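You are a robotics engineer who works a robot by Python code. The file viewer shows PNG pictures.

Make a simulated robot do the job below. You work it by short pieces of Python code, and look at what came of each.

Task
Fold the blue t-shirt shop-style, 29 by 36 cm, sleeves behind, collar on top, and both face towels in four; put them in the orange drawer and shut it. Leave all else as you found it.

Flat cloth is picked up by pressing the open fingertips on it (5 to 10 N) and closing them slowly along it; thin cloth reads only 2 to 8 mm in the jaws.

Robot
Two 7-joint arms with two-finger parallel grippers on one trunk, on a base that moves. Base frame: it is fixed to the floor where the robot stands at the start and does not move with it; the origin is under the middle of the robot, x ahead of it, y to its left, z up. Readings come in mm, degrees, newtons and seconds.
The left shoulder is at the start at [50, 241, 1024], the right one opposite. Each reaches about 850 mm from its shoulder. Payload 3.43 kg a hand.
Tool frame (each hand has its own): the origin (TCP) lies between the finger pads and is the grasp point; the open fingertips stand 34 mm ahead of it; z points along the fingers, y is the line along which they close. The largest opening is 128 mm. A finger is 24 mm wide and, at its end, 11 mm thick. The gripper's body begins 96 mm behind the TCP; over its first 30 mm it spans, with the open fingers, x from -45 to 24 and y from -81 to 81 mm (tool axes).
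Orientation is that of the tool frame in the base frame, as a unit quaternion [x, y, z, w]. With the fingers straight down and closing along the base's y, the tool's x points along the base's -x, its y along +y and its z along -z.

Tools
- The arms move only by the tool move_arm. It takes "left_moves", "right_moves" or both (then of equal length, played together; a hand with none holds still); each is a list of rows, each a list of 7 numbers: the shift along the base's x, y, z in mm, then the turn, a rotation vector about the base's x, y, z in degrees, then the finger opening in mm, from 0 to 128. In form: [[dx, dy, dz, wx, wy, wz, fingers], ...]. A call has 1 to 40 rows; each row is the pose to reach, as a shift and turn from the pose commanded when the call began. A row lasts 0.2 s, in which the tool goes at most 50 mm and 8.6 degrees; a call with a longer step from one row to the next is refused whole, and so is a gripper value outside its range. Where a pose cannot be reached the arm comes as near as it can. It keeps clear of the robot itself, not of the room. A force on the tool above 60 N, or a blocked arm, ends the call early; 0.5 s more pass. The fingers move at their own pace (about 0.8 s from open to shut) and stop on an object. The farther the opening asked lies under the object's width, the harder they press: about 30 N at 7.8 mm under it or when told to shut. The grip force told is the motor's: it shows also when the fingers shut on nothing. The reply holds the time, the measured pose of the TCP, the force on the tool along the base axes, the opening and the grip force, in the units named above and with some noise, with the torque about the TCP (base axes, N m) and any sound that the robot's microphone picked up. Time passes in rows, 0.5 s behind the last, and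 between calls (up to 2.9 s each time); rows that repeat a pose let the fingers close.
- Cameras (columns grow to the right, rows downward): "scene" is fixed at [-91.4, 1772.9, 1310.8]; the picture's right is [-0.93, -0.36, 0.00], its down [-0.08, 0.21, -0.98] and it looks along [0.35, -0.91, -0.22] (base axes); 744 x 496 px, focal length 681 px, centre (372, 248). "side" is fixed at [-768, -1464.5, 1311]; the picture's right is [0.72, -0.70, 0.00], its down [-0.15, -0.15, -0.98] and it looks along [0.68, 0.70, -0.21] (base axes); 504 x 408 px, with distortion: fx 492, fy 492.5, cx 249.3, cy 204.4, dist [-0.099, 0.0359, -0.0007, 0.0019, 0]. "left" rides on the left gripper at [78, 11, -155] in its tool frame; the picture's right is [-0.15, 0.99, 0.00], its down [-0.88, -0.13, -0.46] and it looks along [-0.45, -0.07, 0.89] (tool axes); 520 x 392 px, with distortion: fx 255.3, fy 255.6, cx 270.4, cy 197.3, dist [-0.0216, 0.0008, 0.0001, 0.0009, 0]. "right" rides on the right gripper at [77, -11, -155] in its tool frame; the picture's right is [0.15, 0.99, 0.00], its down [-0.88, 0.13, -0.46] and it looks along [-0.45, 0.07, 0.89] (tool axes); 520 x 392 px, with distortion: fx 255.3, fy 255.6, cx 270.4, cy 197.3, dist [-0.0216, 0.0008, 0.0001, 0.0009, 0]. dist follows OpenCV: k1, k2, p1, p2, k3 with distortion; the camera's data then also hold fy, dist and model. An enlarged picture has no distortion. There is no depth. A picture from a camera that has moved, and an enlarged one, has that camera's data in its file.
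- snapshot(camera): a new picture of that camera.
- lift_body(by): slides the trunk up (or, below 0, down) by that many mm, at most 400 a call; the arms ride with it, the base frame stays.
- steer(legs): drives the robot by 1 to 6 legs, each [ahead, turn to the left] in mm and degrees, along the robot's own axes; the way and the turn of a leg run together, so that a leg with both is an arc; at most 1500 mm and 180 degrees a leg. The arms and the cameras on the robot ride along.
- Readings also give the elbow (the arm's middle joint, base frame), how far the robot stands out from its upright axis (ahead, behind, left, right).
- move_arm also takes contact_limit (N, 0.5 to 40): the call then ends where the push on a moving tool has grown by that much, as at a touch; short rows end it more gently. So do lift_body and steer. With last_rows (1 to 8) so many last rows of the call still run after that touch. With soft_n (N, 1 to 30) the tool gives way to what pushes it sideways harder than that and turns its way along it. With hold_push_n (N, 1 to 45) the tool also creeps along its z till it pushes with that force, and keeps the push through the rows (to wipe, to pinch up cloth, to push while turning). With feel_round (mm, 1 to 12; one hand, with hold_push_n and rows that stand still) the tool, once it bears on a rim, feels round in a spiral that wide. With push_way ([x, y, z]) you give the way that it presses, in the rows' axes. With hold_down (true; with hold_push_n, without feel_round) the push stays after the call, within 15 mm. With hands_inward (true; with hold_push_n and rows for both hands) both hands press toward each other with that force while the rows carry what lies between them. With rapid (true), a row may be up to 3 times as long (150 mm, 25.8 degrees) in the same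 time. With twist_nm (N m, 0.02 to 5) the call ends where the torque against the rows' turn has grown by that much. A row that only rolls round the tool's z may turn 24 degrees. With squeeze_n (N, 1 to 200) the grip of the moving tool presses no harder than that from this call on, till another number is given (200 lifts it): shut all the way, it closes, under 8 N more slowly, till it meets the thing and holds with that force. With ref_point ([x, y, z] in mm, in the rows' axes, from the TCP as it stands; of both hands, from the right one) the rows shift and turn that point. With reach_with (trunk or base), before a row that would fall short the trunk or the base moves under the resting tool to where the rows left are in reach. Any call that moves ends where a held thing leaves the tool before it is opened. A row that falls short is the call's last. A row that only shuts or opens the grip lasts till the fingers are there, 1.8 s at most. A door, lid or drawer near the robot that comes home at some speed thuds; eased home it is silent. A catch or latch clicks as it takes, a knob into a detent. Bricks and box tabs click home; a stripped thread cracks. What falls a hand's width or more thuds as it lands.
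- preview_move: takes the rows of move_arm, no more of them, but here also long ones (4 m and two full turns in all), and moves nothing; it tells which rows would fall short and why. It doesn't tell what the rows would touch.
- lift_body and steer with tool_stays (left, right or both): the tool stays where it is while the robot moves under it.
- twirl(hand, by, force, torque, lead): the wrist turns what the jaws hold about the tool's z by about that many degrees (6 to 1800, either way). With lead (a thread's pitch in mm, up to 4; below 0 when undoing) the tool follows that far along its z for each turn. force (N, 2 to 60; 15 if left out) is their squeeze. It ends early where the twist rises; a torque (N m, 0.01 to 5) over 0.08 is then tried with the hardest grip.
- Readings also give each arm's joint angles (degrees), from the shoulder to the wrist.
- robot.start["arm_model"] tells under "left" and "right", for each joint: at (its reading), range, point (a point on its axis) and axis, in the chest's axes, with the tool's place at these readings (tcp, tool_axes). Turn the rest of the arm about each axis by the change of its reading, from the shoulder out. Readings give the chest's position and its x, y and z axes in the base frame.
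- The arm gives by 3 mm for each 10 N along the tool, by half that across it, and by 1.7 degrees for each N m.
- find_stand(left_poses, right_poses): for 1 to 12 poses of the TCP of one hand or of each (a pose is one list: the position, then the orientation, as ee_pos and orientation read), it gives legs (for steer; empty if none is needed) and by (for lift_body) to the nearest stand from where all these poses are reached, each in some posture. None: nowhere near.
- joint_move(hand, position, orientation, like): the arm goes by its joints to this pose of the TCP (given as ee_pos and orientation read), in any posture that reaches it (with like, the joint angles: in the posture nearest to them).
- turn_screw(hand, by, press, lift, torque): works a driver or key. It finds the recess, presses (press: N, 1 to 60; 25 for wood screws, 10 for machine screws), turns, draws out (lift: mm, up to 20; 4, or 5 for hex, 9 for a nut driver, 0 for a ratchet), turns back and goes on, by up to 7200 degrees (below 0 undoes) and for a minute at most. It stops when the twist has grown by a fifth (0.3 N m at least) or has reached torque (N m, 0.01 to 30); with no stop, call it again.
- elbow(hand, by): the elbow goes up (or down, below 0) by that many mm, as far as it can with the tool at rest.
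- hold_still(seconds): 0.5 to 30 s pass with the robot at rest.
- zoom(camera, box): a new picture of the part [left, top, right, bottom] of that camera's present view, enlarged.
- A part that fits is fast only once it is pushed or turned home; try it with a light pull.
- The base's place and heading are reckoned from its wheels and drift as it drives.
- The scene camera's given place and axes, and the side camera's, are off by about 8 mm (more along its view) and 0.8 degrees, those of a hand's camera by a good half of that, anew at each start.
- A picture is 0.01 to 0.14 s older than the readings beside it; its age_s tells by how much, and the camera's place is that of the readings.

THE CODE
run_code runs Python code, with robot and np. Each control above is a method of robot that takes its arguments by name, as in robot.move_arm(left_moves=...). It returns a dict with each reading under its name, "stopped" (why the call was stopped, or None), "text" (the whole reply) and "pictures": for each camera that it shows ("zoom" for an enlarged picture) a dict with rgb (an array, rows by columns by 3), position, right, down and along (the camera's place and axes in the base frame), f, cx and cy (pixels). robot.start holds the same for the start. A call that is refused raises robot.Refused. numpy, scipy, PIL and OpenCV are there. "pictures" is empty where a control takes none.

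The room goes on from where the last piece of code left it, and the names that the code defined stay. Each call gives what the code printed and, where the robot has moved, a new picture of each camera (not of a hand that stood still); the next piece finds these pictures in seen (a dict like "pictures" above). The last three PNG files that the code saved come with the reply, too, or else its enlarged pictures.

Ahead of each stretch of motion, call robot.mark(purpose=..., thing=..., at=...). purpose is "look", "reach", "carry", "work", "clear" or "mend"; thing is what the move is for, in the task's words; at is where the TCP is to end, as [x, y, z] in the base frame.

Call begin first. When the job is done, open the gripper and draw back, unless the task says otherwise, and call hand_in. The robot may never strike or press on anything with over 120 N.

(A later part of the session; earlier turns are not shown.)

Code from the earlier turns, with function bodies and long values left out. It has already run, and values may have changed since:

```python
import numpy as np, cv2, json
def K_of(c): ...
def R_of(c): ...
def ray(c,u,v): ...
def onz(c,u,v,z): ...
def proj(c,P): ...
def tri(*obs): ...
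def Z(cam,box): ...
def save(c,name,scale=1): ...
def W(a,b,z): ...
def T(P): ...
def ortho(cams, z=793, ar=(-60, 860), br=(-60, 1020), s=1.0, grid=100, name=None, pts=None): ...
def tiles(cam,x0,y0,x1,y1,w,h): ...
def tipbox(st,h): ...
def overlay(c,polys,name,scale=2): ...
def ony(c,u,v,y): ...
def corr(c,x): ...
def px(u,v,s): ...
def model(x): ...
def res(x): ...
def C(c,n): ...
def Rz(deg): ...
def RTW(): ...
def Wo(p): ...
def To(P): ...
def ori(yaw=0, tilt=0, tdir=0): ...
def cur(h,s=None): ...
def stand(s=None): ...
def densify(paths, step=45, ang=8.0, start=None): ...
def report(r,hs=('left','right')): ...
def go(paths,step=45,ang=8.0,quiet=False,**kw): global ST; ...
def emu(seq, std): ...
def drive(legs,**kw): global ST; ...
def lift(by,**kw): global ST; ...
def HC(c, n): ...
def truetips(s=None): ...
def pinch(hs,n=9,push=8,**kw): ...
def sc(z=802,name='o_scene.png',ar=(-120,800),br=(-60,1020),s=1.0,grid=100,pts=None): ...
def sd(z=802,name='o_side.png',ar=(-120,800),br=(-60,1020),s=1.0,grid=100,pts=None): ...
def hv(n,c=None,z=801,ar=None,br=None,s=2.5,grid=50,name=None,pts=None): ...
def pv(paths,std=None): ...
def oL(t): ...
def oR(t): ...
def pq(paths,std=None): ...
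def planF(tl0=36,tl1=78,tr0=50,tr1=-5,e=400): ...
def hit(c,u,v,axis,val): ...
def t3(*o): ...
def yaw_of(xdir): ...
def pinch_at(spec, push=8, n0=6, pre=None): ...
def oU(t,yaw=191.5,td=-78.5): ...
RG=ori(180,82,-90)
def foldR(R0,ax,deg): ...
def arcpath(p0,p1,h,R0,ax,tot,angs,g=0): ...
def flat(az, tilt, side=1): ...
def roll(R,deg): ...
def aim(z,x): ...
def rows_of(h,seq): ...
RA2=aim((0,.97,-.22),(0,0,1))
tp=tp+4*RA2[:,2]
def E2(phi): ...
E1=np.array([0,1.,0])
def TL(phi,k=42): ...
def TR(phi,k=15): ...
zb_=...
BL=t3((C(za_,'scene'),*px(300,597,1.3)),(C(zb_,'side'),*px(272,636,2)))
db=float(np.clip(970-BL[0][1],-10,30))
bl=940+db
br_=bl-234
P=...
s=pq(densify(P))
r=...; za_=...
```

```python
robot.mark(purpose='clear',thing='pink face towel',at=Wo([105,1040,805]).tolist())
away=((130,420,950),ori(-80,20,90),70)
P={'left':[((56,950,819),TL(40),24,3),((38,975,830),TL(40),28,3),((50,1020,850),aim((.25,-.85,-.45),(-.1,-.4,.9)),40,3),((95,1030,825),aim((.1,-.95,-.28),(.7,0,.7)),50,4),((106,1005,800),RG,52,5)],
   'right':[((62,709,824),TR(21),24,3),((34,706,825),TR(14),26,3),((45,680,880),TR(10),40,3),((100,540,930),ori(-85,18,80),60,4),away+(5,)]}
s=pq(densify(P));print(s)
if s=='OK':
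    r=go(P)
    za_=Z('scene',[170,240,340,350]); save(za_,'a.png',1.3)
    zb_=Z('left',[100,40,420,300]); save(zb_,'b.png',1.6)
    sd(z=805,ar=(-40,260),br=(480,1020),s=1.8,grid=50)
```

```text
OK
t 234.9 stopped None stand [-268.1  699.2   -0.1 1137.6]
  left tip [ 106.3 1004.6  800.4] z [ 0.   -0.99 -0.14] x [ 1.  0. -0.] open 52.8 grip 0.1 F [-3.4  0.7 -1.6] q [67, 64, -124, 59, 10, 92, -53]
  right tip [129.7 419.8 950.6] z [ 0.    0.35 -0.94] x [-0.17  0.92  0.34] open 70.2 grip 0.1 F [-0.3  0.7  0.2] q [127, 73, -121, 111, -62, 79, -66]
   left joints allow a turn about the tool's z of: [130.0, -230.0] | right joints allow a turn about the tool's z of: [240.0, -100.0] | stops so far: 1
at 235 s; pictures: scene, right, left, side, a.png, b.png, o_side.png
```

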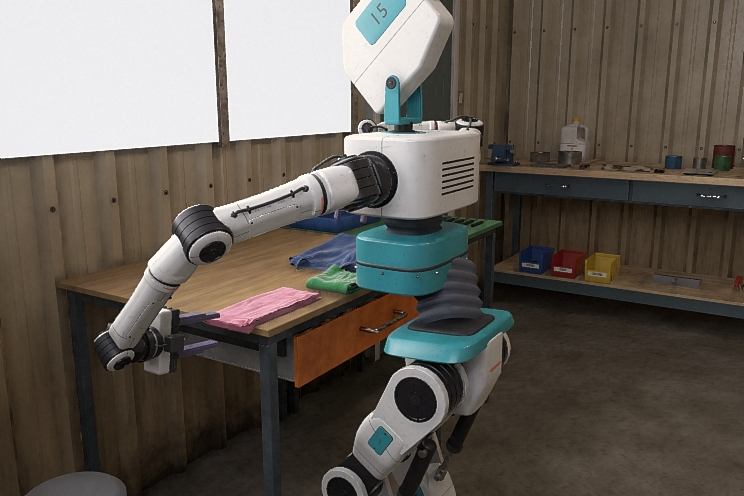

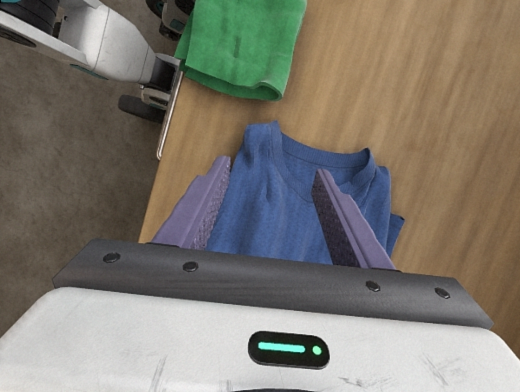

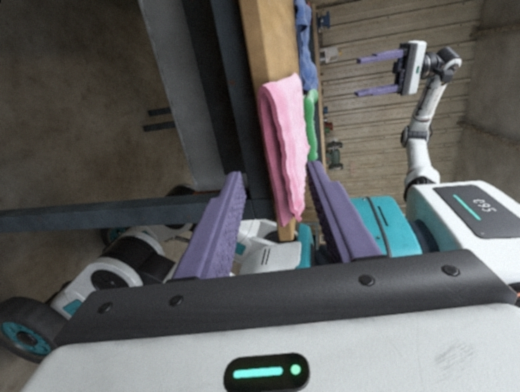

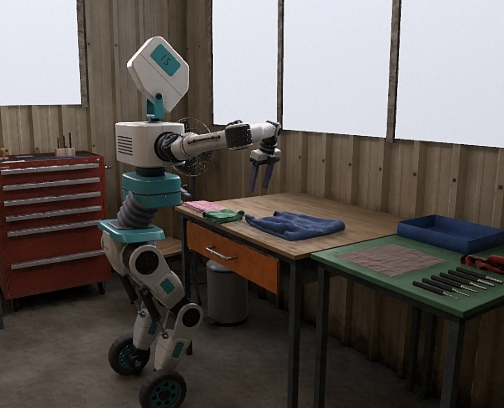

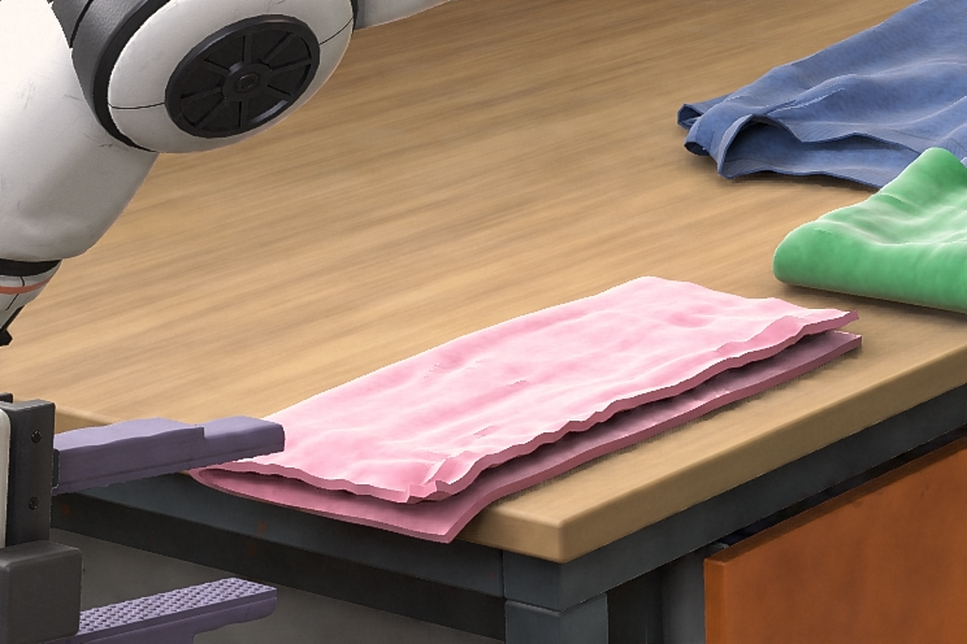

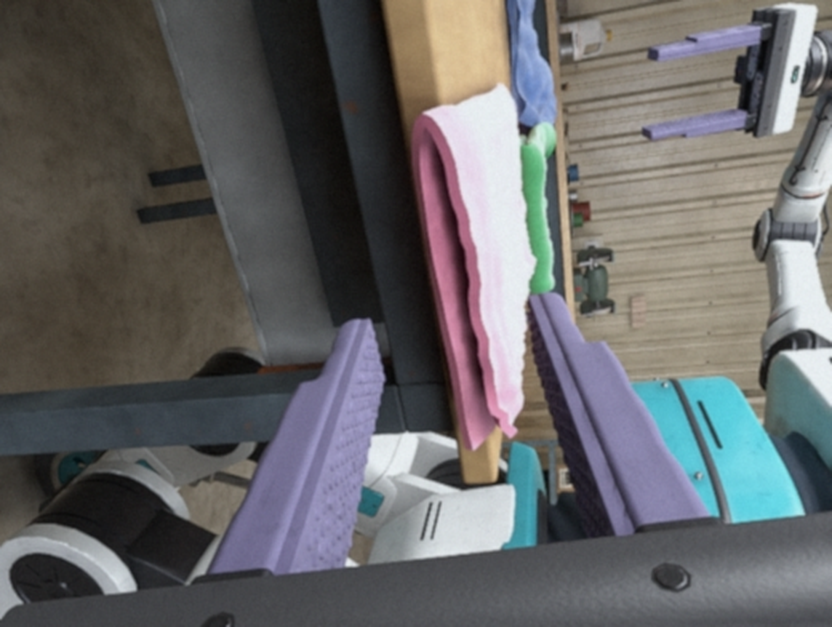

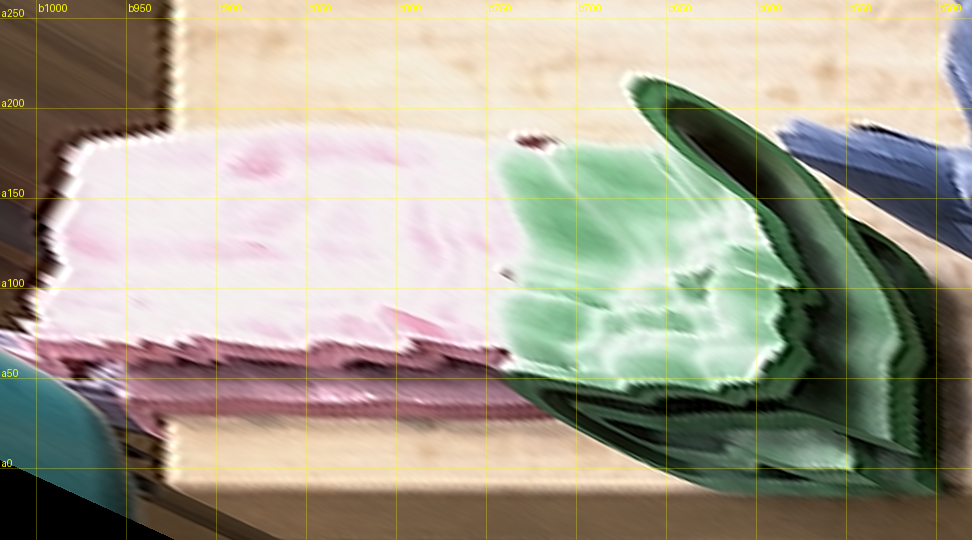

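```python
ca=C(za_,'scene');hb=HC(zb_,'left')
print('bottom corner',t3((ca,*px(448,540,1.3)),(hb,*px(472,448,1.6))),'crease',t3((ca,*px(190,473,1.3)),(hb,*px(418,122,1.6))))
robot.mark(purpose='reach',thing='pink face towel',at=Wo([108,985,808]).tolist())
r=go({'left':[((108,952,797),RG,52,4),((108,951,804),RG,10,4),((108,951,805),RG,0,1),((108,951,805),RG,0,2)]})
FP=arcpath((108,952,806),(103,723,826),97,RG,np.array([1,-.02,0]),102,[20,45,70,95,120,145,165,180])
s=pq(densify({'left':FP}));print(s)
if s=='OK' and r['left_width']>3.5:
    robot.mark(purpose='work',thing='pink face towel',at=Wo([103,712,858]).tolist())
    r=go({'left':FP})
    za_=Z('scene',[220,240,370,340]); save(za_,'a.png',1.3)
    hv('left',z=810,ar=(-40,260),br=(600,960),s=2.5)
```

```text
bottom corner (array([ 38. , 972.1, 793.1]), [1.7, 1.7]) crease (array([175.1, 974.7, 794.7]), [0.1, 0.1])
t 237.6 stopped None stand [-268.1  699.2   -0.1 1137.6]
  left tip [108.1 951.5 804.6] z [-0.   -0.99 -0.14] x [ 1. -0.  0.] open 5.1 grip 29.9 F [-2.2  2.3 -1. ] q [69, 65, -123, 72, 8, 80, -51]
   left joints allow a turn about the tool's z of: [130.0, -230.0] | stops so far: 1
OK
t 241.2 stopped None stand [-268.1  699.2   -0.1 1138. ]
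  left tip [102.6 723.1 825.5] z [ 0.03  0.34 -0.94] x [ 1.   -0.03  0.02] open 4.8 grip 30.1 F [-0.7  2.7 -0.3] q [113, -8, -123, 94, -68, 75, 88]
   left joints allow a turn about the tool's z of: [260.0, -80.0] | stops so far: 1
at 241 s; pictures: scene, left, side, a.png, left.png
```

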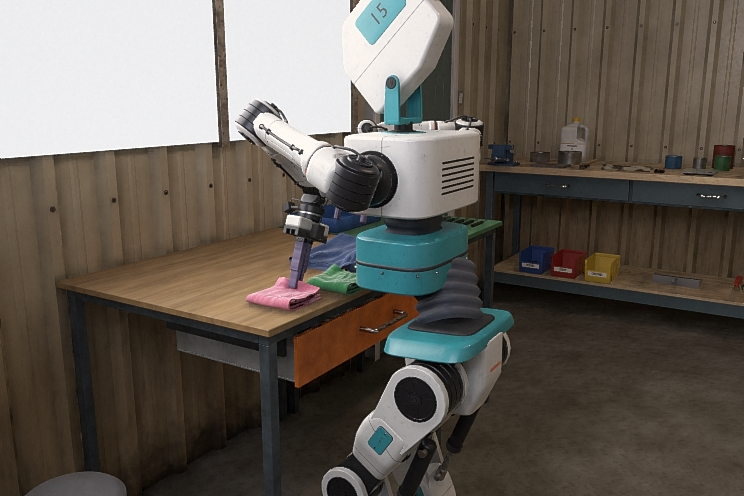

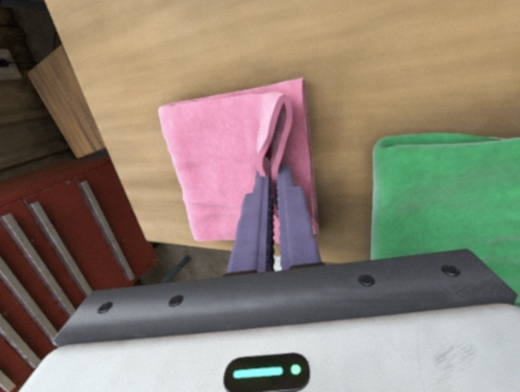

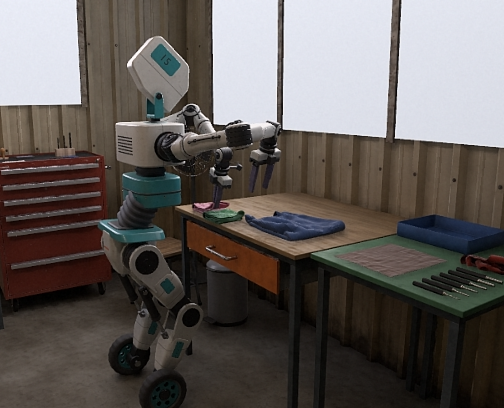

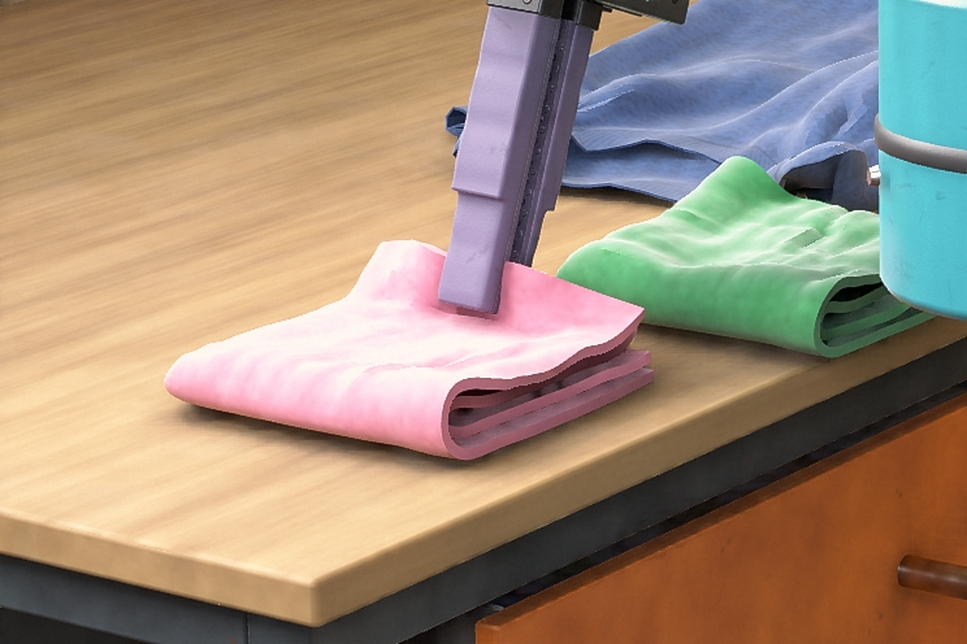

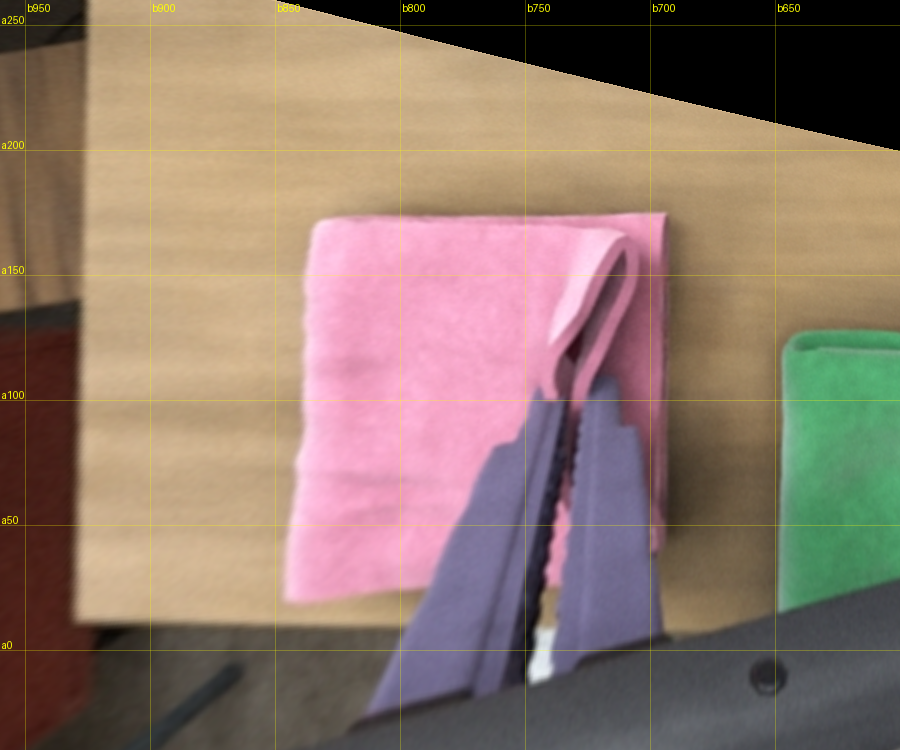

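```python
Rf=cur('left')[1]
robot.mark(purpose='clear',thing='pink face towel',at=Wo([105,766,890]).tolist())
P={'left':[((103,716,828),Rf,26,3),((104,684,827),ori(180,8,90),26,3),((105,690,865),ori(170),40,2),((108,775,870),ori(100),44,5)]}
s=pq(densify(P));print(s)
if s=='OK':
    r=go(P)
    hv('left',z=815,ar=(-60,260),br=(480,900),s=2.3)
    za_=Z('scene',[220,240,370,340]); save(za_,'a.png',1.3)
zq=C(Z('scene',[160,310,320,400]),'scene'); save(zq,'b.png',1.3)
```

```text
OK
t 245.0 stopped None stand [-268.1  699.2   -0.1 1138.2]
  left tip [107.9 774.6 870.9] z [-0.01  0.   -1.  ] x [ 0.17 -0.98 -0.  ] open 43.2 grip 0.0 F [-0.6  0.9 -3.4] q [112, 24, -114, 114, -76, 70, 3]
   left joints allow a turn about the tool's z of: [170.0, -190.0] | stops so far: 1
at 245 s; pictures: scene, left, side, left.png, a.png, b.png
```

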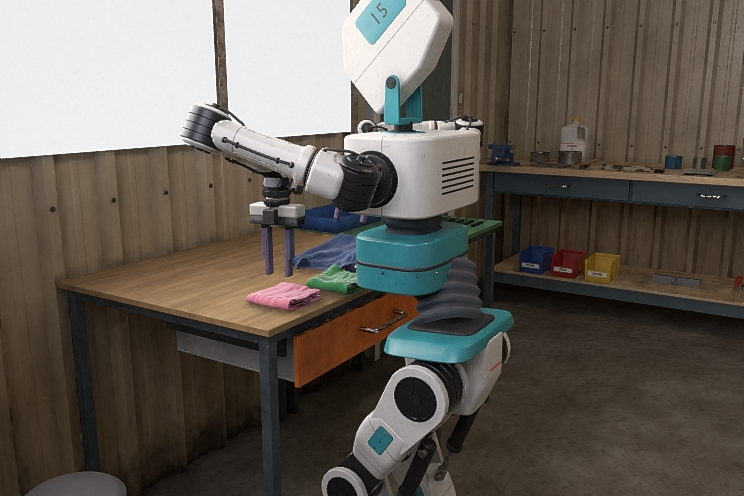

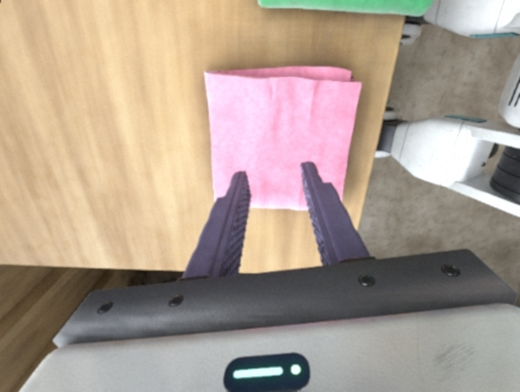

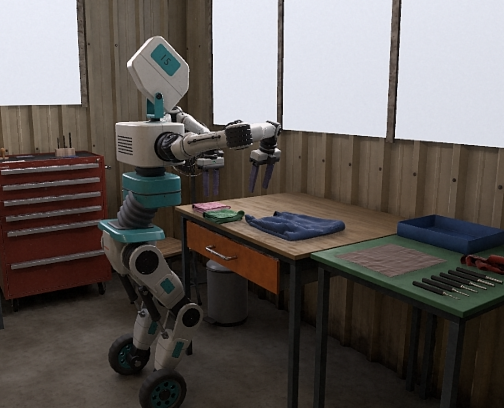

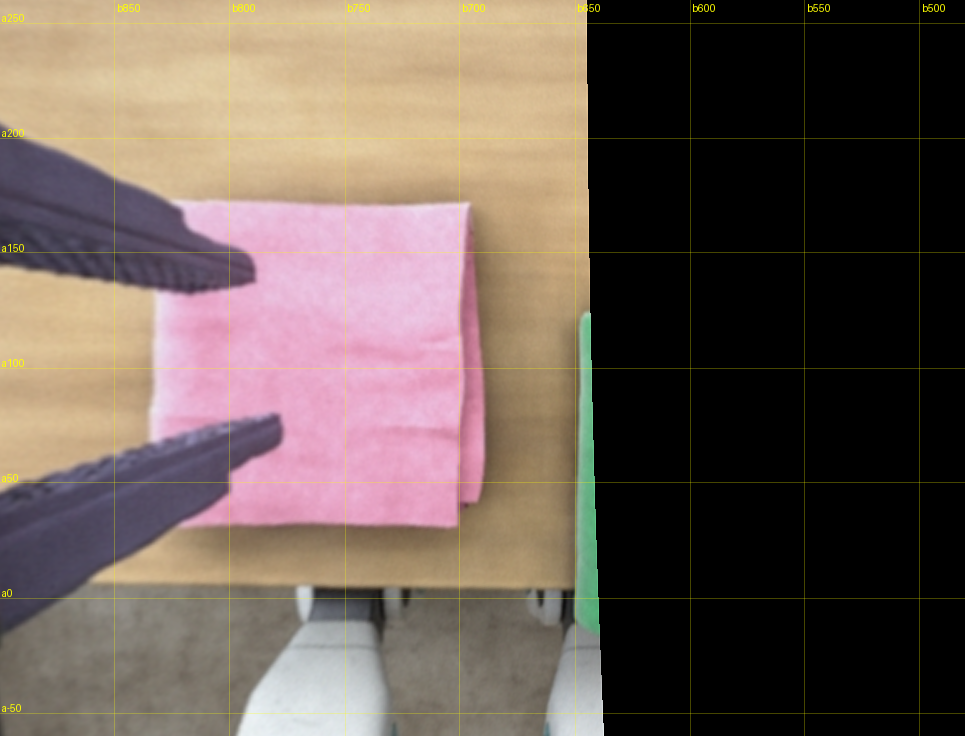

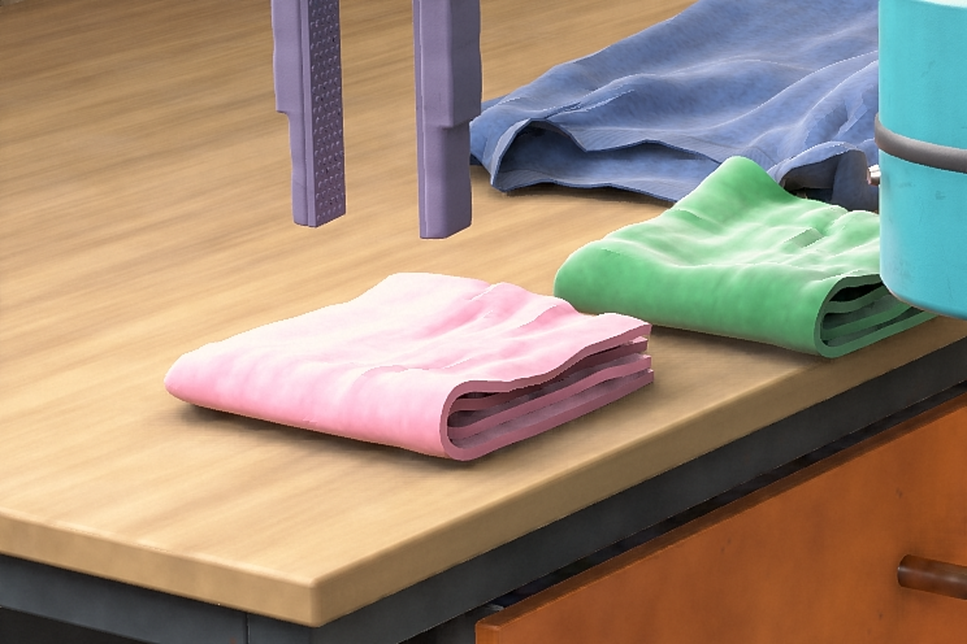

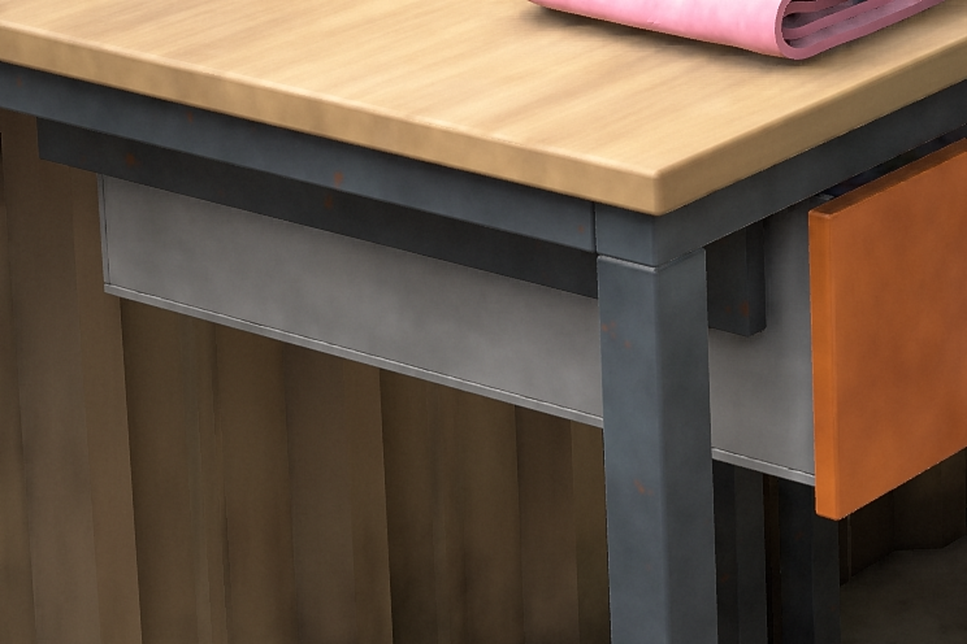

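```python
import inspect
print(stand(), cur('left')[0], cur('right')[0])
s=robot.snapshot(camera='scene'); 
from PIL import Image
Image.fromarray(s['pictures']['scene']['rgb']).resize((1488,992)).save('a.png')
s=robot.snapshot(camera='side'); 
Image.fromarray(s['pictures']['side']['rgb']).resize((1260,1020)).save('b.png')
```

```text
(np.float64(-268.1001702397477), np.float64(699.1525208570878), np.float64(-0.12084724223486276), 1138.2) [107.93 774.64 870.9 ] [130.05 420.13 949.99]
at 245 s; pictures: a.png, b.png
```

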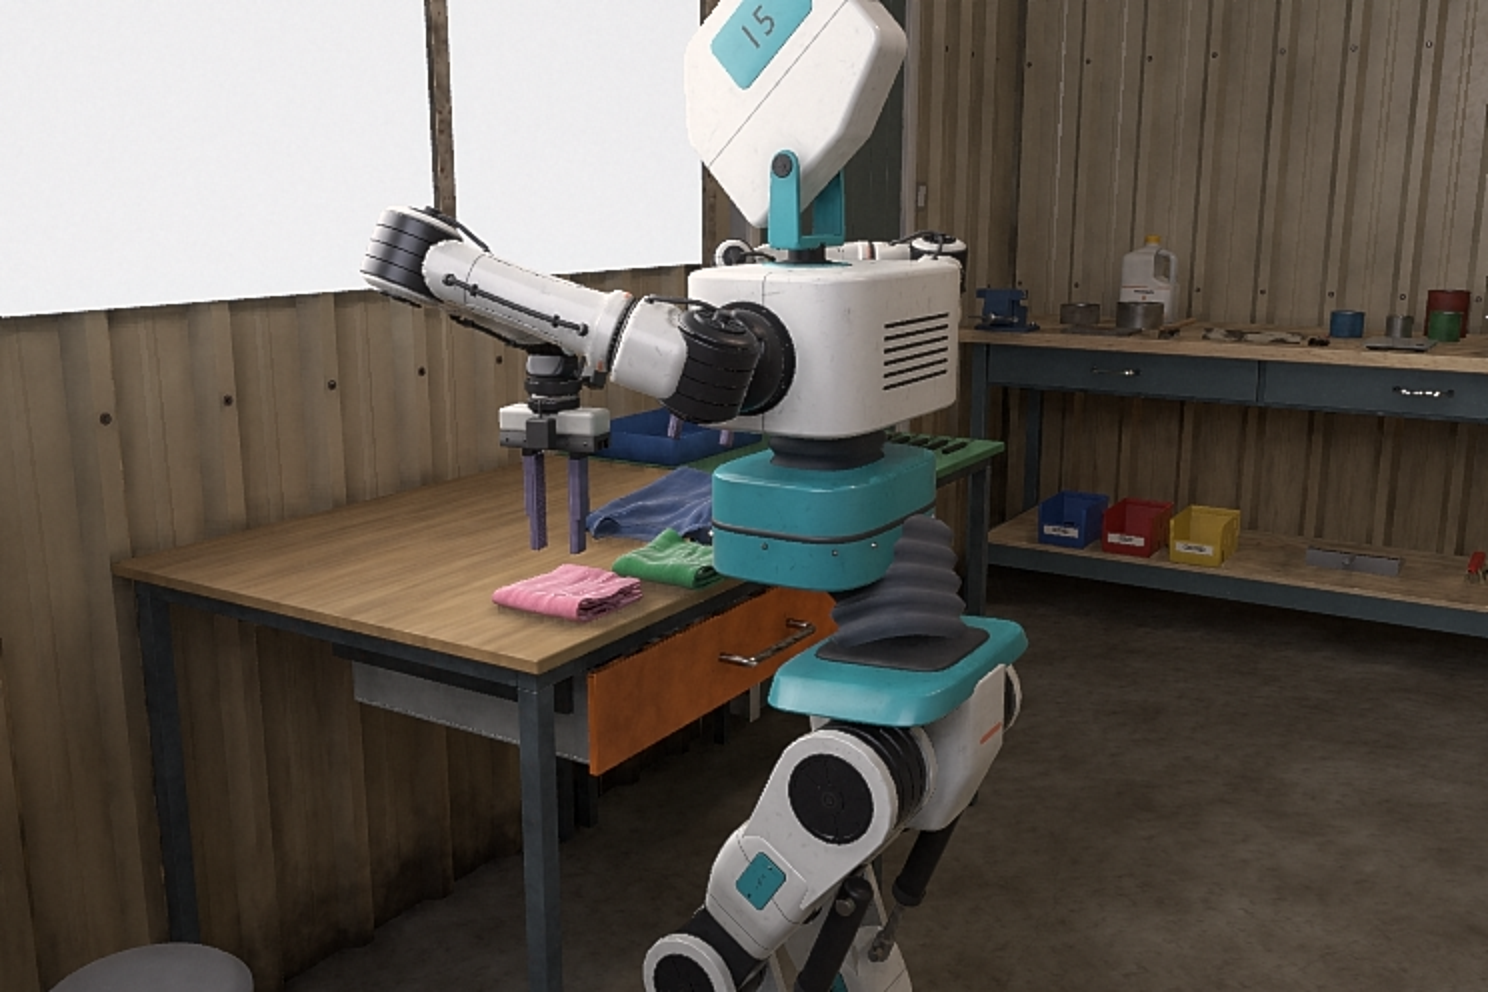

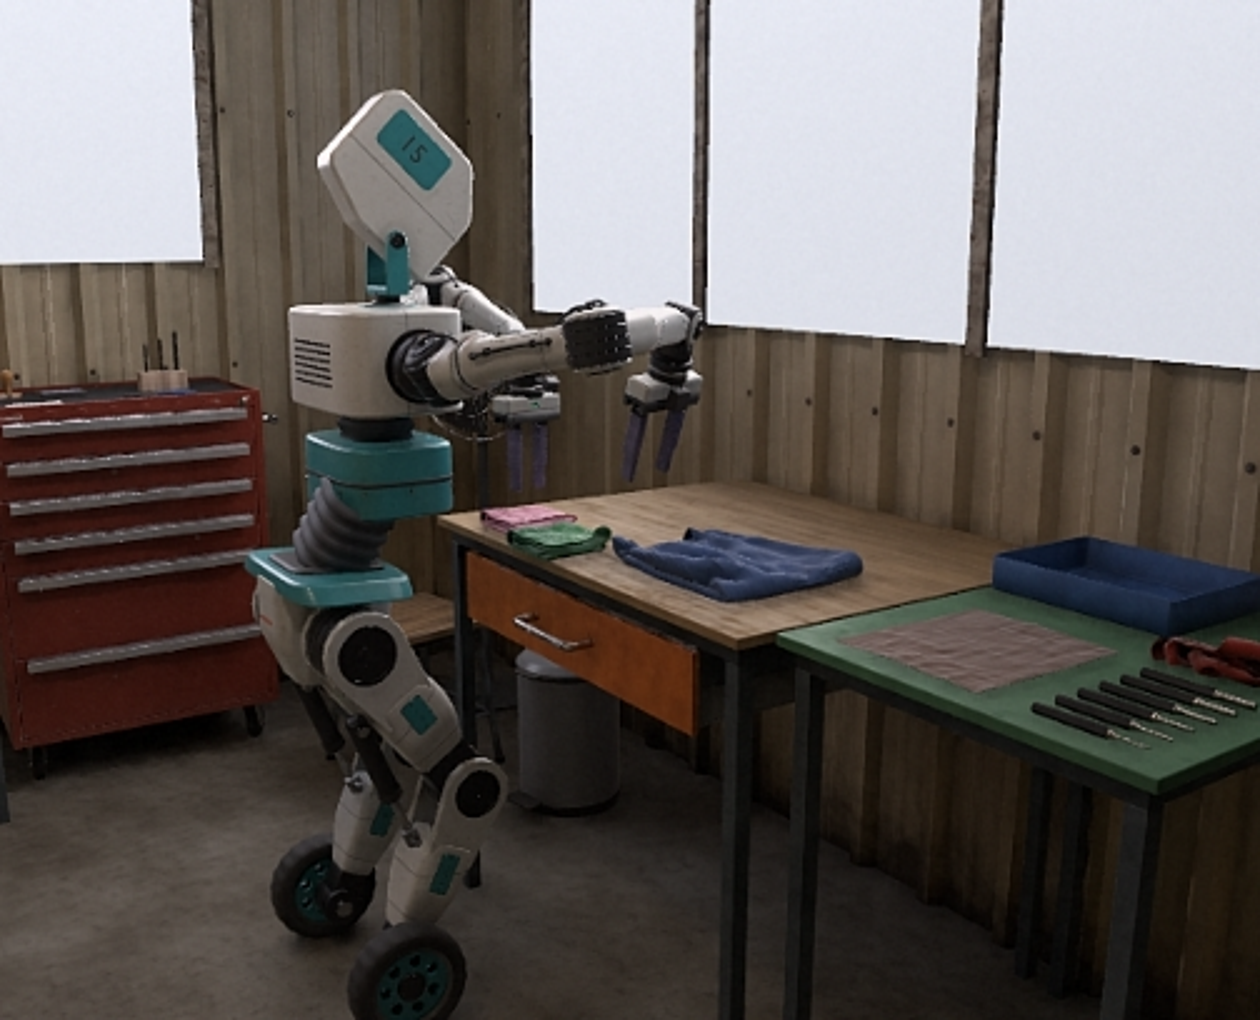

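```python
cl=hv('left',z=815,ar=(-100,300),br=(430,950),s=2.2)
cr=hv('right',z=820,ar=(-100,420),br=(40,720),s=1.8)
for (u,v) in [(105,292),(814,484)]:
    print(hit(zq,*px(u,v,1.3),1,828))
z1=Z('side',[190,190,360,310]); save(z1,'c.png',2)
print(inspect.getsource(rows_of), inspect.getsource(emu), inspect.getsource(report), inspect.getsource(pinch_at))
```

```text
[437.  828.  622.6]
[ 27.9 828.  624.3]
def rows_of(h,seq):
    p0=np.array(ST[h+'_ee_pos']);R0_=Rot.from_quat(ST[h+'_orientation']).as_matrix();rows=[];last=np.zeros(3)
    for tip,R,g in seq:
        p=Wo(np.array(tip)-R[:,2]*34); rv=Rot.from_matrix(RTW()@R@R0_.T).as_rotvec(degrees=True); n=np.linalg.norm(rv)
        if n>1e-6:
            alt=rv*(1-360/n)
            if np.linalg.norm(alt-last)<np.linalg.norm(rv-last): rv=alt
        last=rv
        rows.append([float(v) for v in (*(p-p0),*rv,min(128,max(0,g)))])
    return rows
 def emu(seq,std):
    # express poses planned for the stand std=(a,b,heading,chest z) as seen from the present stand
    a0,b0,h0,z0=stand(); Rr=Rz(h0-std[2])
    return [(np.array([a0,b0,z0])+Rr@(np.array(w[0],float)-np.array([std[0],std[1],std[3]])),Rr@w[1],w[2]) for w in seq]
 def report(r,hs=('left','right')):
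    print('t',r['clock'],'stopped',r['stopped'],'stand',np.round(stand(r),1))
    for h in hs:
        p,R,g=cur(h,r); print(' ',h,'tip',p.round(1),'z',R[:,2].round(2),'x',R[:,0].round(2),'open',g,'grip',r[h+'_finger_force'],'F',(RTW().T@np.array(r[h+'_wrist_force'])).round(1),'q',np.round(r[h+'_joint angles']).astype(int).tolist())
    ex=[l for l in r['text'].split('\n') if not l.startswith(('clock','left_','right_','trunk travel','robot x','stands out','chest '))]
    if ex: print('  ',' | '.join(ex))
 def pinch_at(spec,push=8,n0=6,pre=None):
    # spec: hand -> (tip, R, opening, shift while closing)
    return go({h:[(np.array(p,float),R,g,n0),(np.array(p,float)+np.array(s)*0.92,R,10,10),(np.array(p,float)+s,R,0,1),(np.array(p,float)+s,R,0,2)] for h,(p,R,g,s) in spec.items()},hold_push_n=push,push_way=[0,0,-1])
at 245 s; pictures: left.png, right.png, c.png
```

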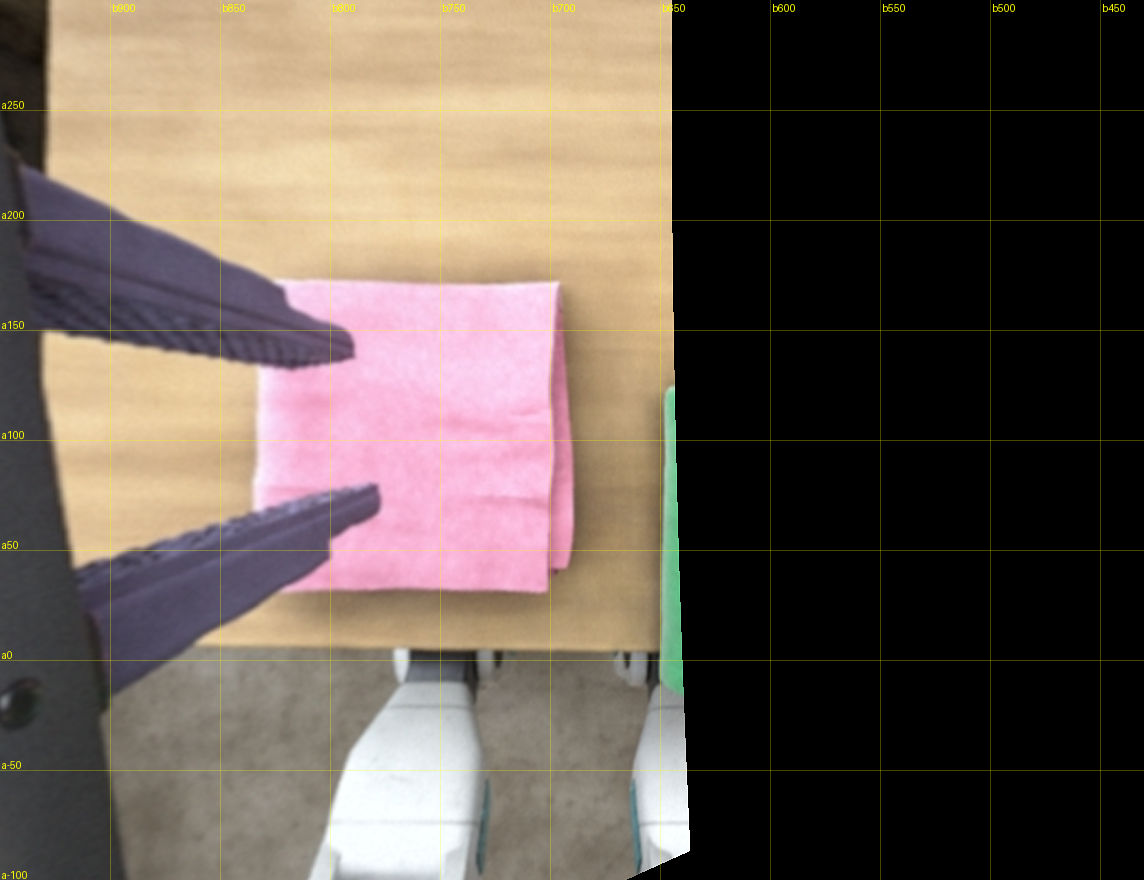

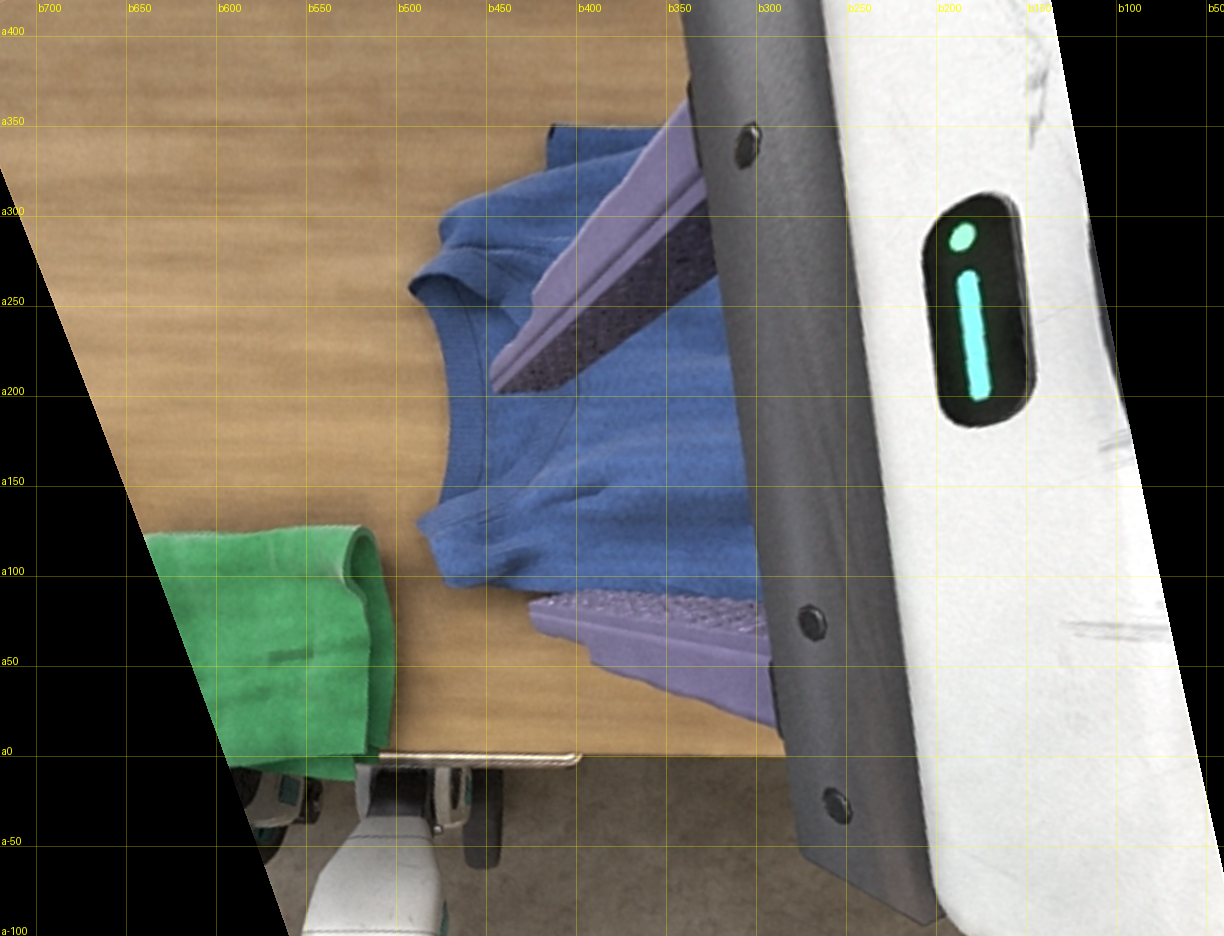

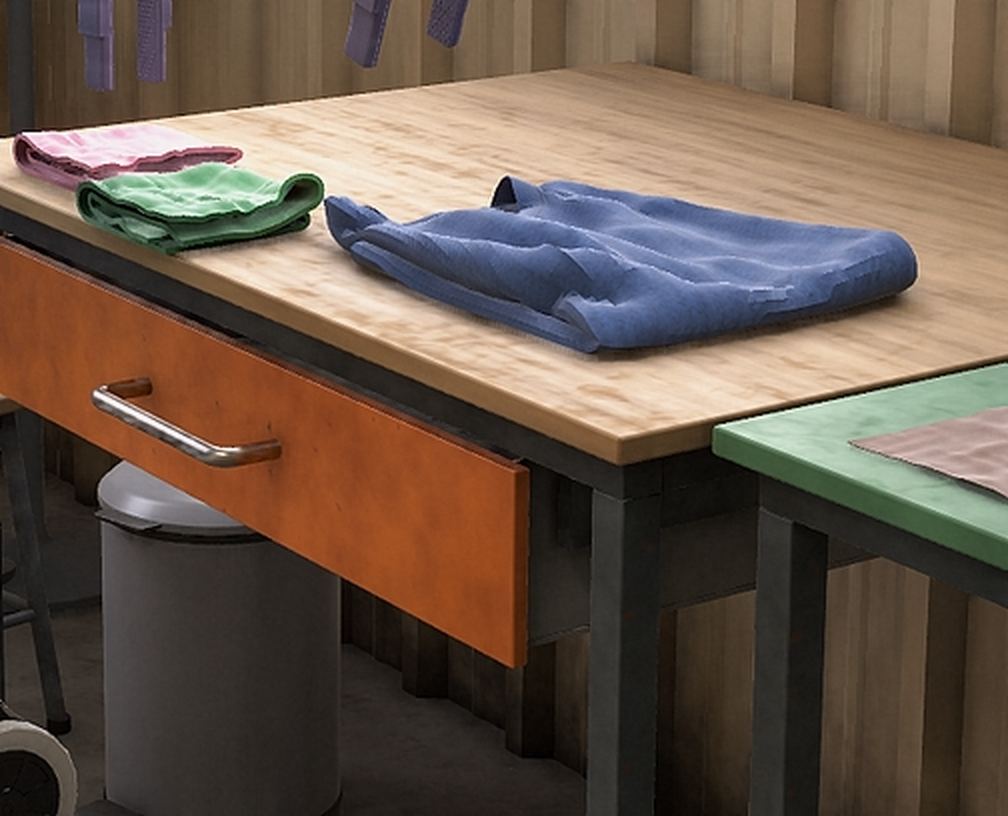

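```python
RL=ori(90);RR=ori(-90)
P={'left':[((118,764,855),RL,44),((120,764,824),RL,44)],
   'right':[((85,578,870),RR,44),((82,578,826),RR,44)]}
print(pq(densify(P)))
P2={'left':P['left']+[((48,764,812),RL,44)],'right':P['right']+[((49,578,812),RR,44)]}
print(pq(densify(P2)))
```

```text
OK
OK
at 245 s; pictures: scene, side
```

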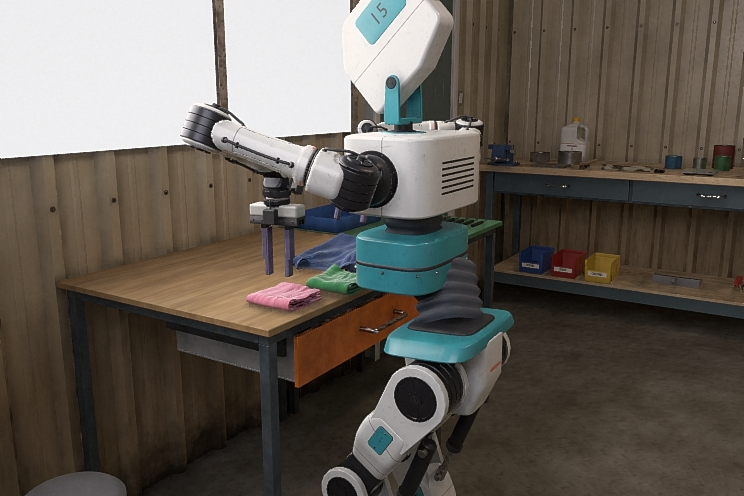

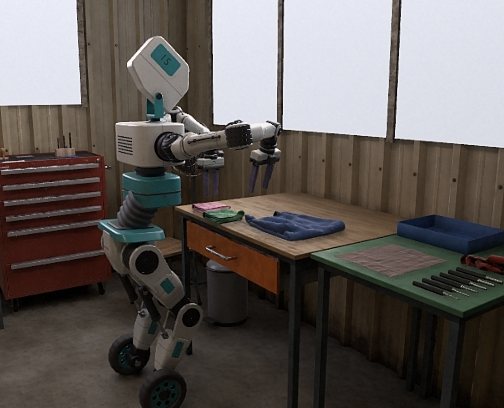

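```python
robot.mark(purpose='reach',thing='both face towels',at=Wo([120,764,858]).tolist())
P={'left':[((118,764,855),RL,44),((120,764,822),RL,44)],
   'right':[((76,578,868),RR,30),((72,578,823),RR,30)]}
go(P)
robot.mark(purpose='carry',thing='both face towels',at=Wo([48,764,848]).tolist())
go({'left':[((120,764,822),RL,44,6),((49,762,822),RL,44,9)],'right':[((72,578,823),RR,30,6),((39,580,823),RR,30,9)]},hold_push_n=6,push_way=[0,0,-1])
cl=hv('left',z=815,ar=(-100,200),br=(600,900),s=2.5)
cr=hv('right',z=815,ar=(-100,200),br=(430,730),s=2.5)
z1=Z('scene',[230,250,390,350]); save(z1,'c.png',1.3)
```

```text
t 246.9 stopped None stand [-268.1  699.2   -0.1 1138.7]
  left tip [120.1 764.4 821.2] z [ 0.  0. -1.] x [ 0. -1. -0.] open 43.2 grip 0.1 F [-0.8  1.7  0.5] q [106, 21, -116, 110, -83, 66, -6]
  right tip [ 71.4 578.7 823.2] z [ 0.  0. -1.] x [0.01 1.   0.  ] open 30.0 grip 0.0 F [-0.3 -0.3  0.7] q [116, 28, -128, 125, -83, 58, -3]
   left joints allow a turn about the tool's z of: [160.0, -190.0] | right joints allow a turn about the tool's z of: [180.0, -170.0] | stops so far: 1
t 250.4 stopped None stand [-268.1  699.2   -0.1 1138.7]
  left tip [ 51.8 761.6 812.9] z [-0.02 -0.   -1.  ] x [ 0.02 -1.    0.  ] open 43.2 grip 0.0 F [8.2 3.5 5.3] q [106, 21, -116, 122, -87, 64, 8]
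  right tip [ 40.2 580.1 814.6] z [ 0.03  0.   -1.  ] x [-0.02  1.    0.  ] open 30.0 grip 0.1 F [-3.2 -0.8  5.9] q [116, 28, -128, 132, -91, 56, 6]
   left joints allow a turn about the tool's z of: [180.0, -160.0] | right joints allow a turn about the tool's z of: [170.0, -170.0] | stops so far: 1
at 250 s; pictures: scene, right, left, side, left.png, right.png, c.png
```

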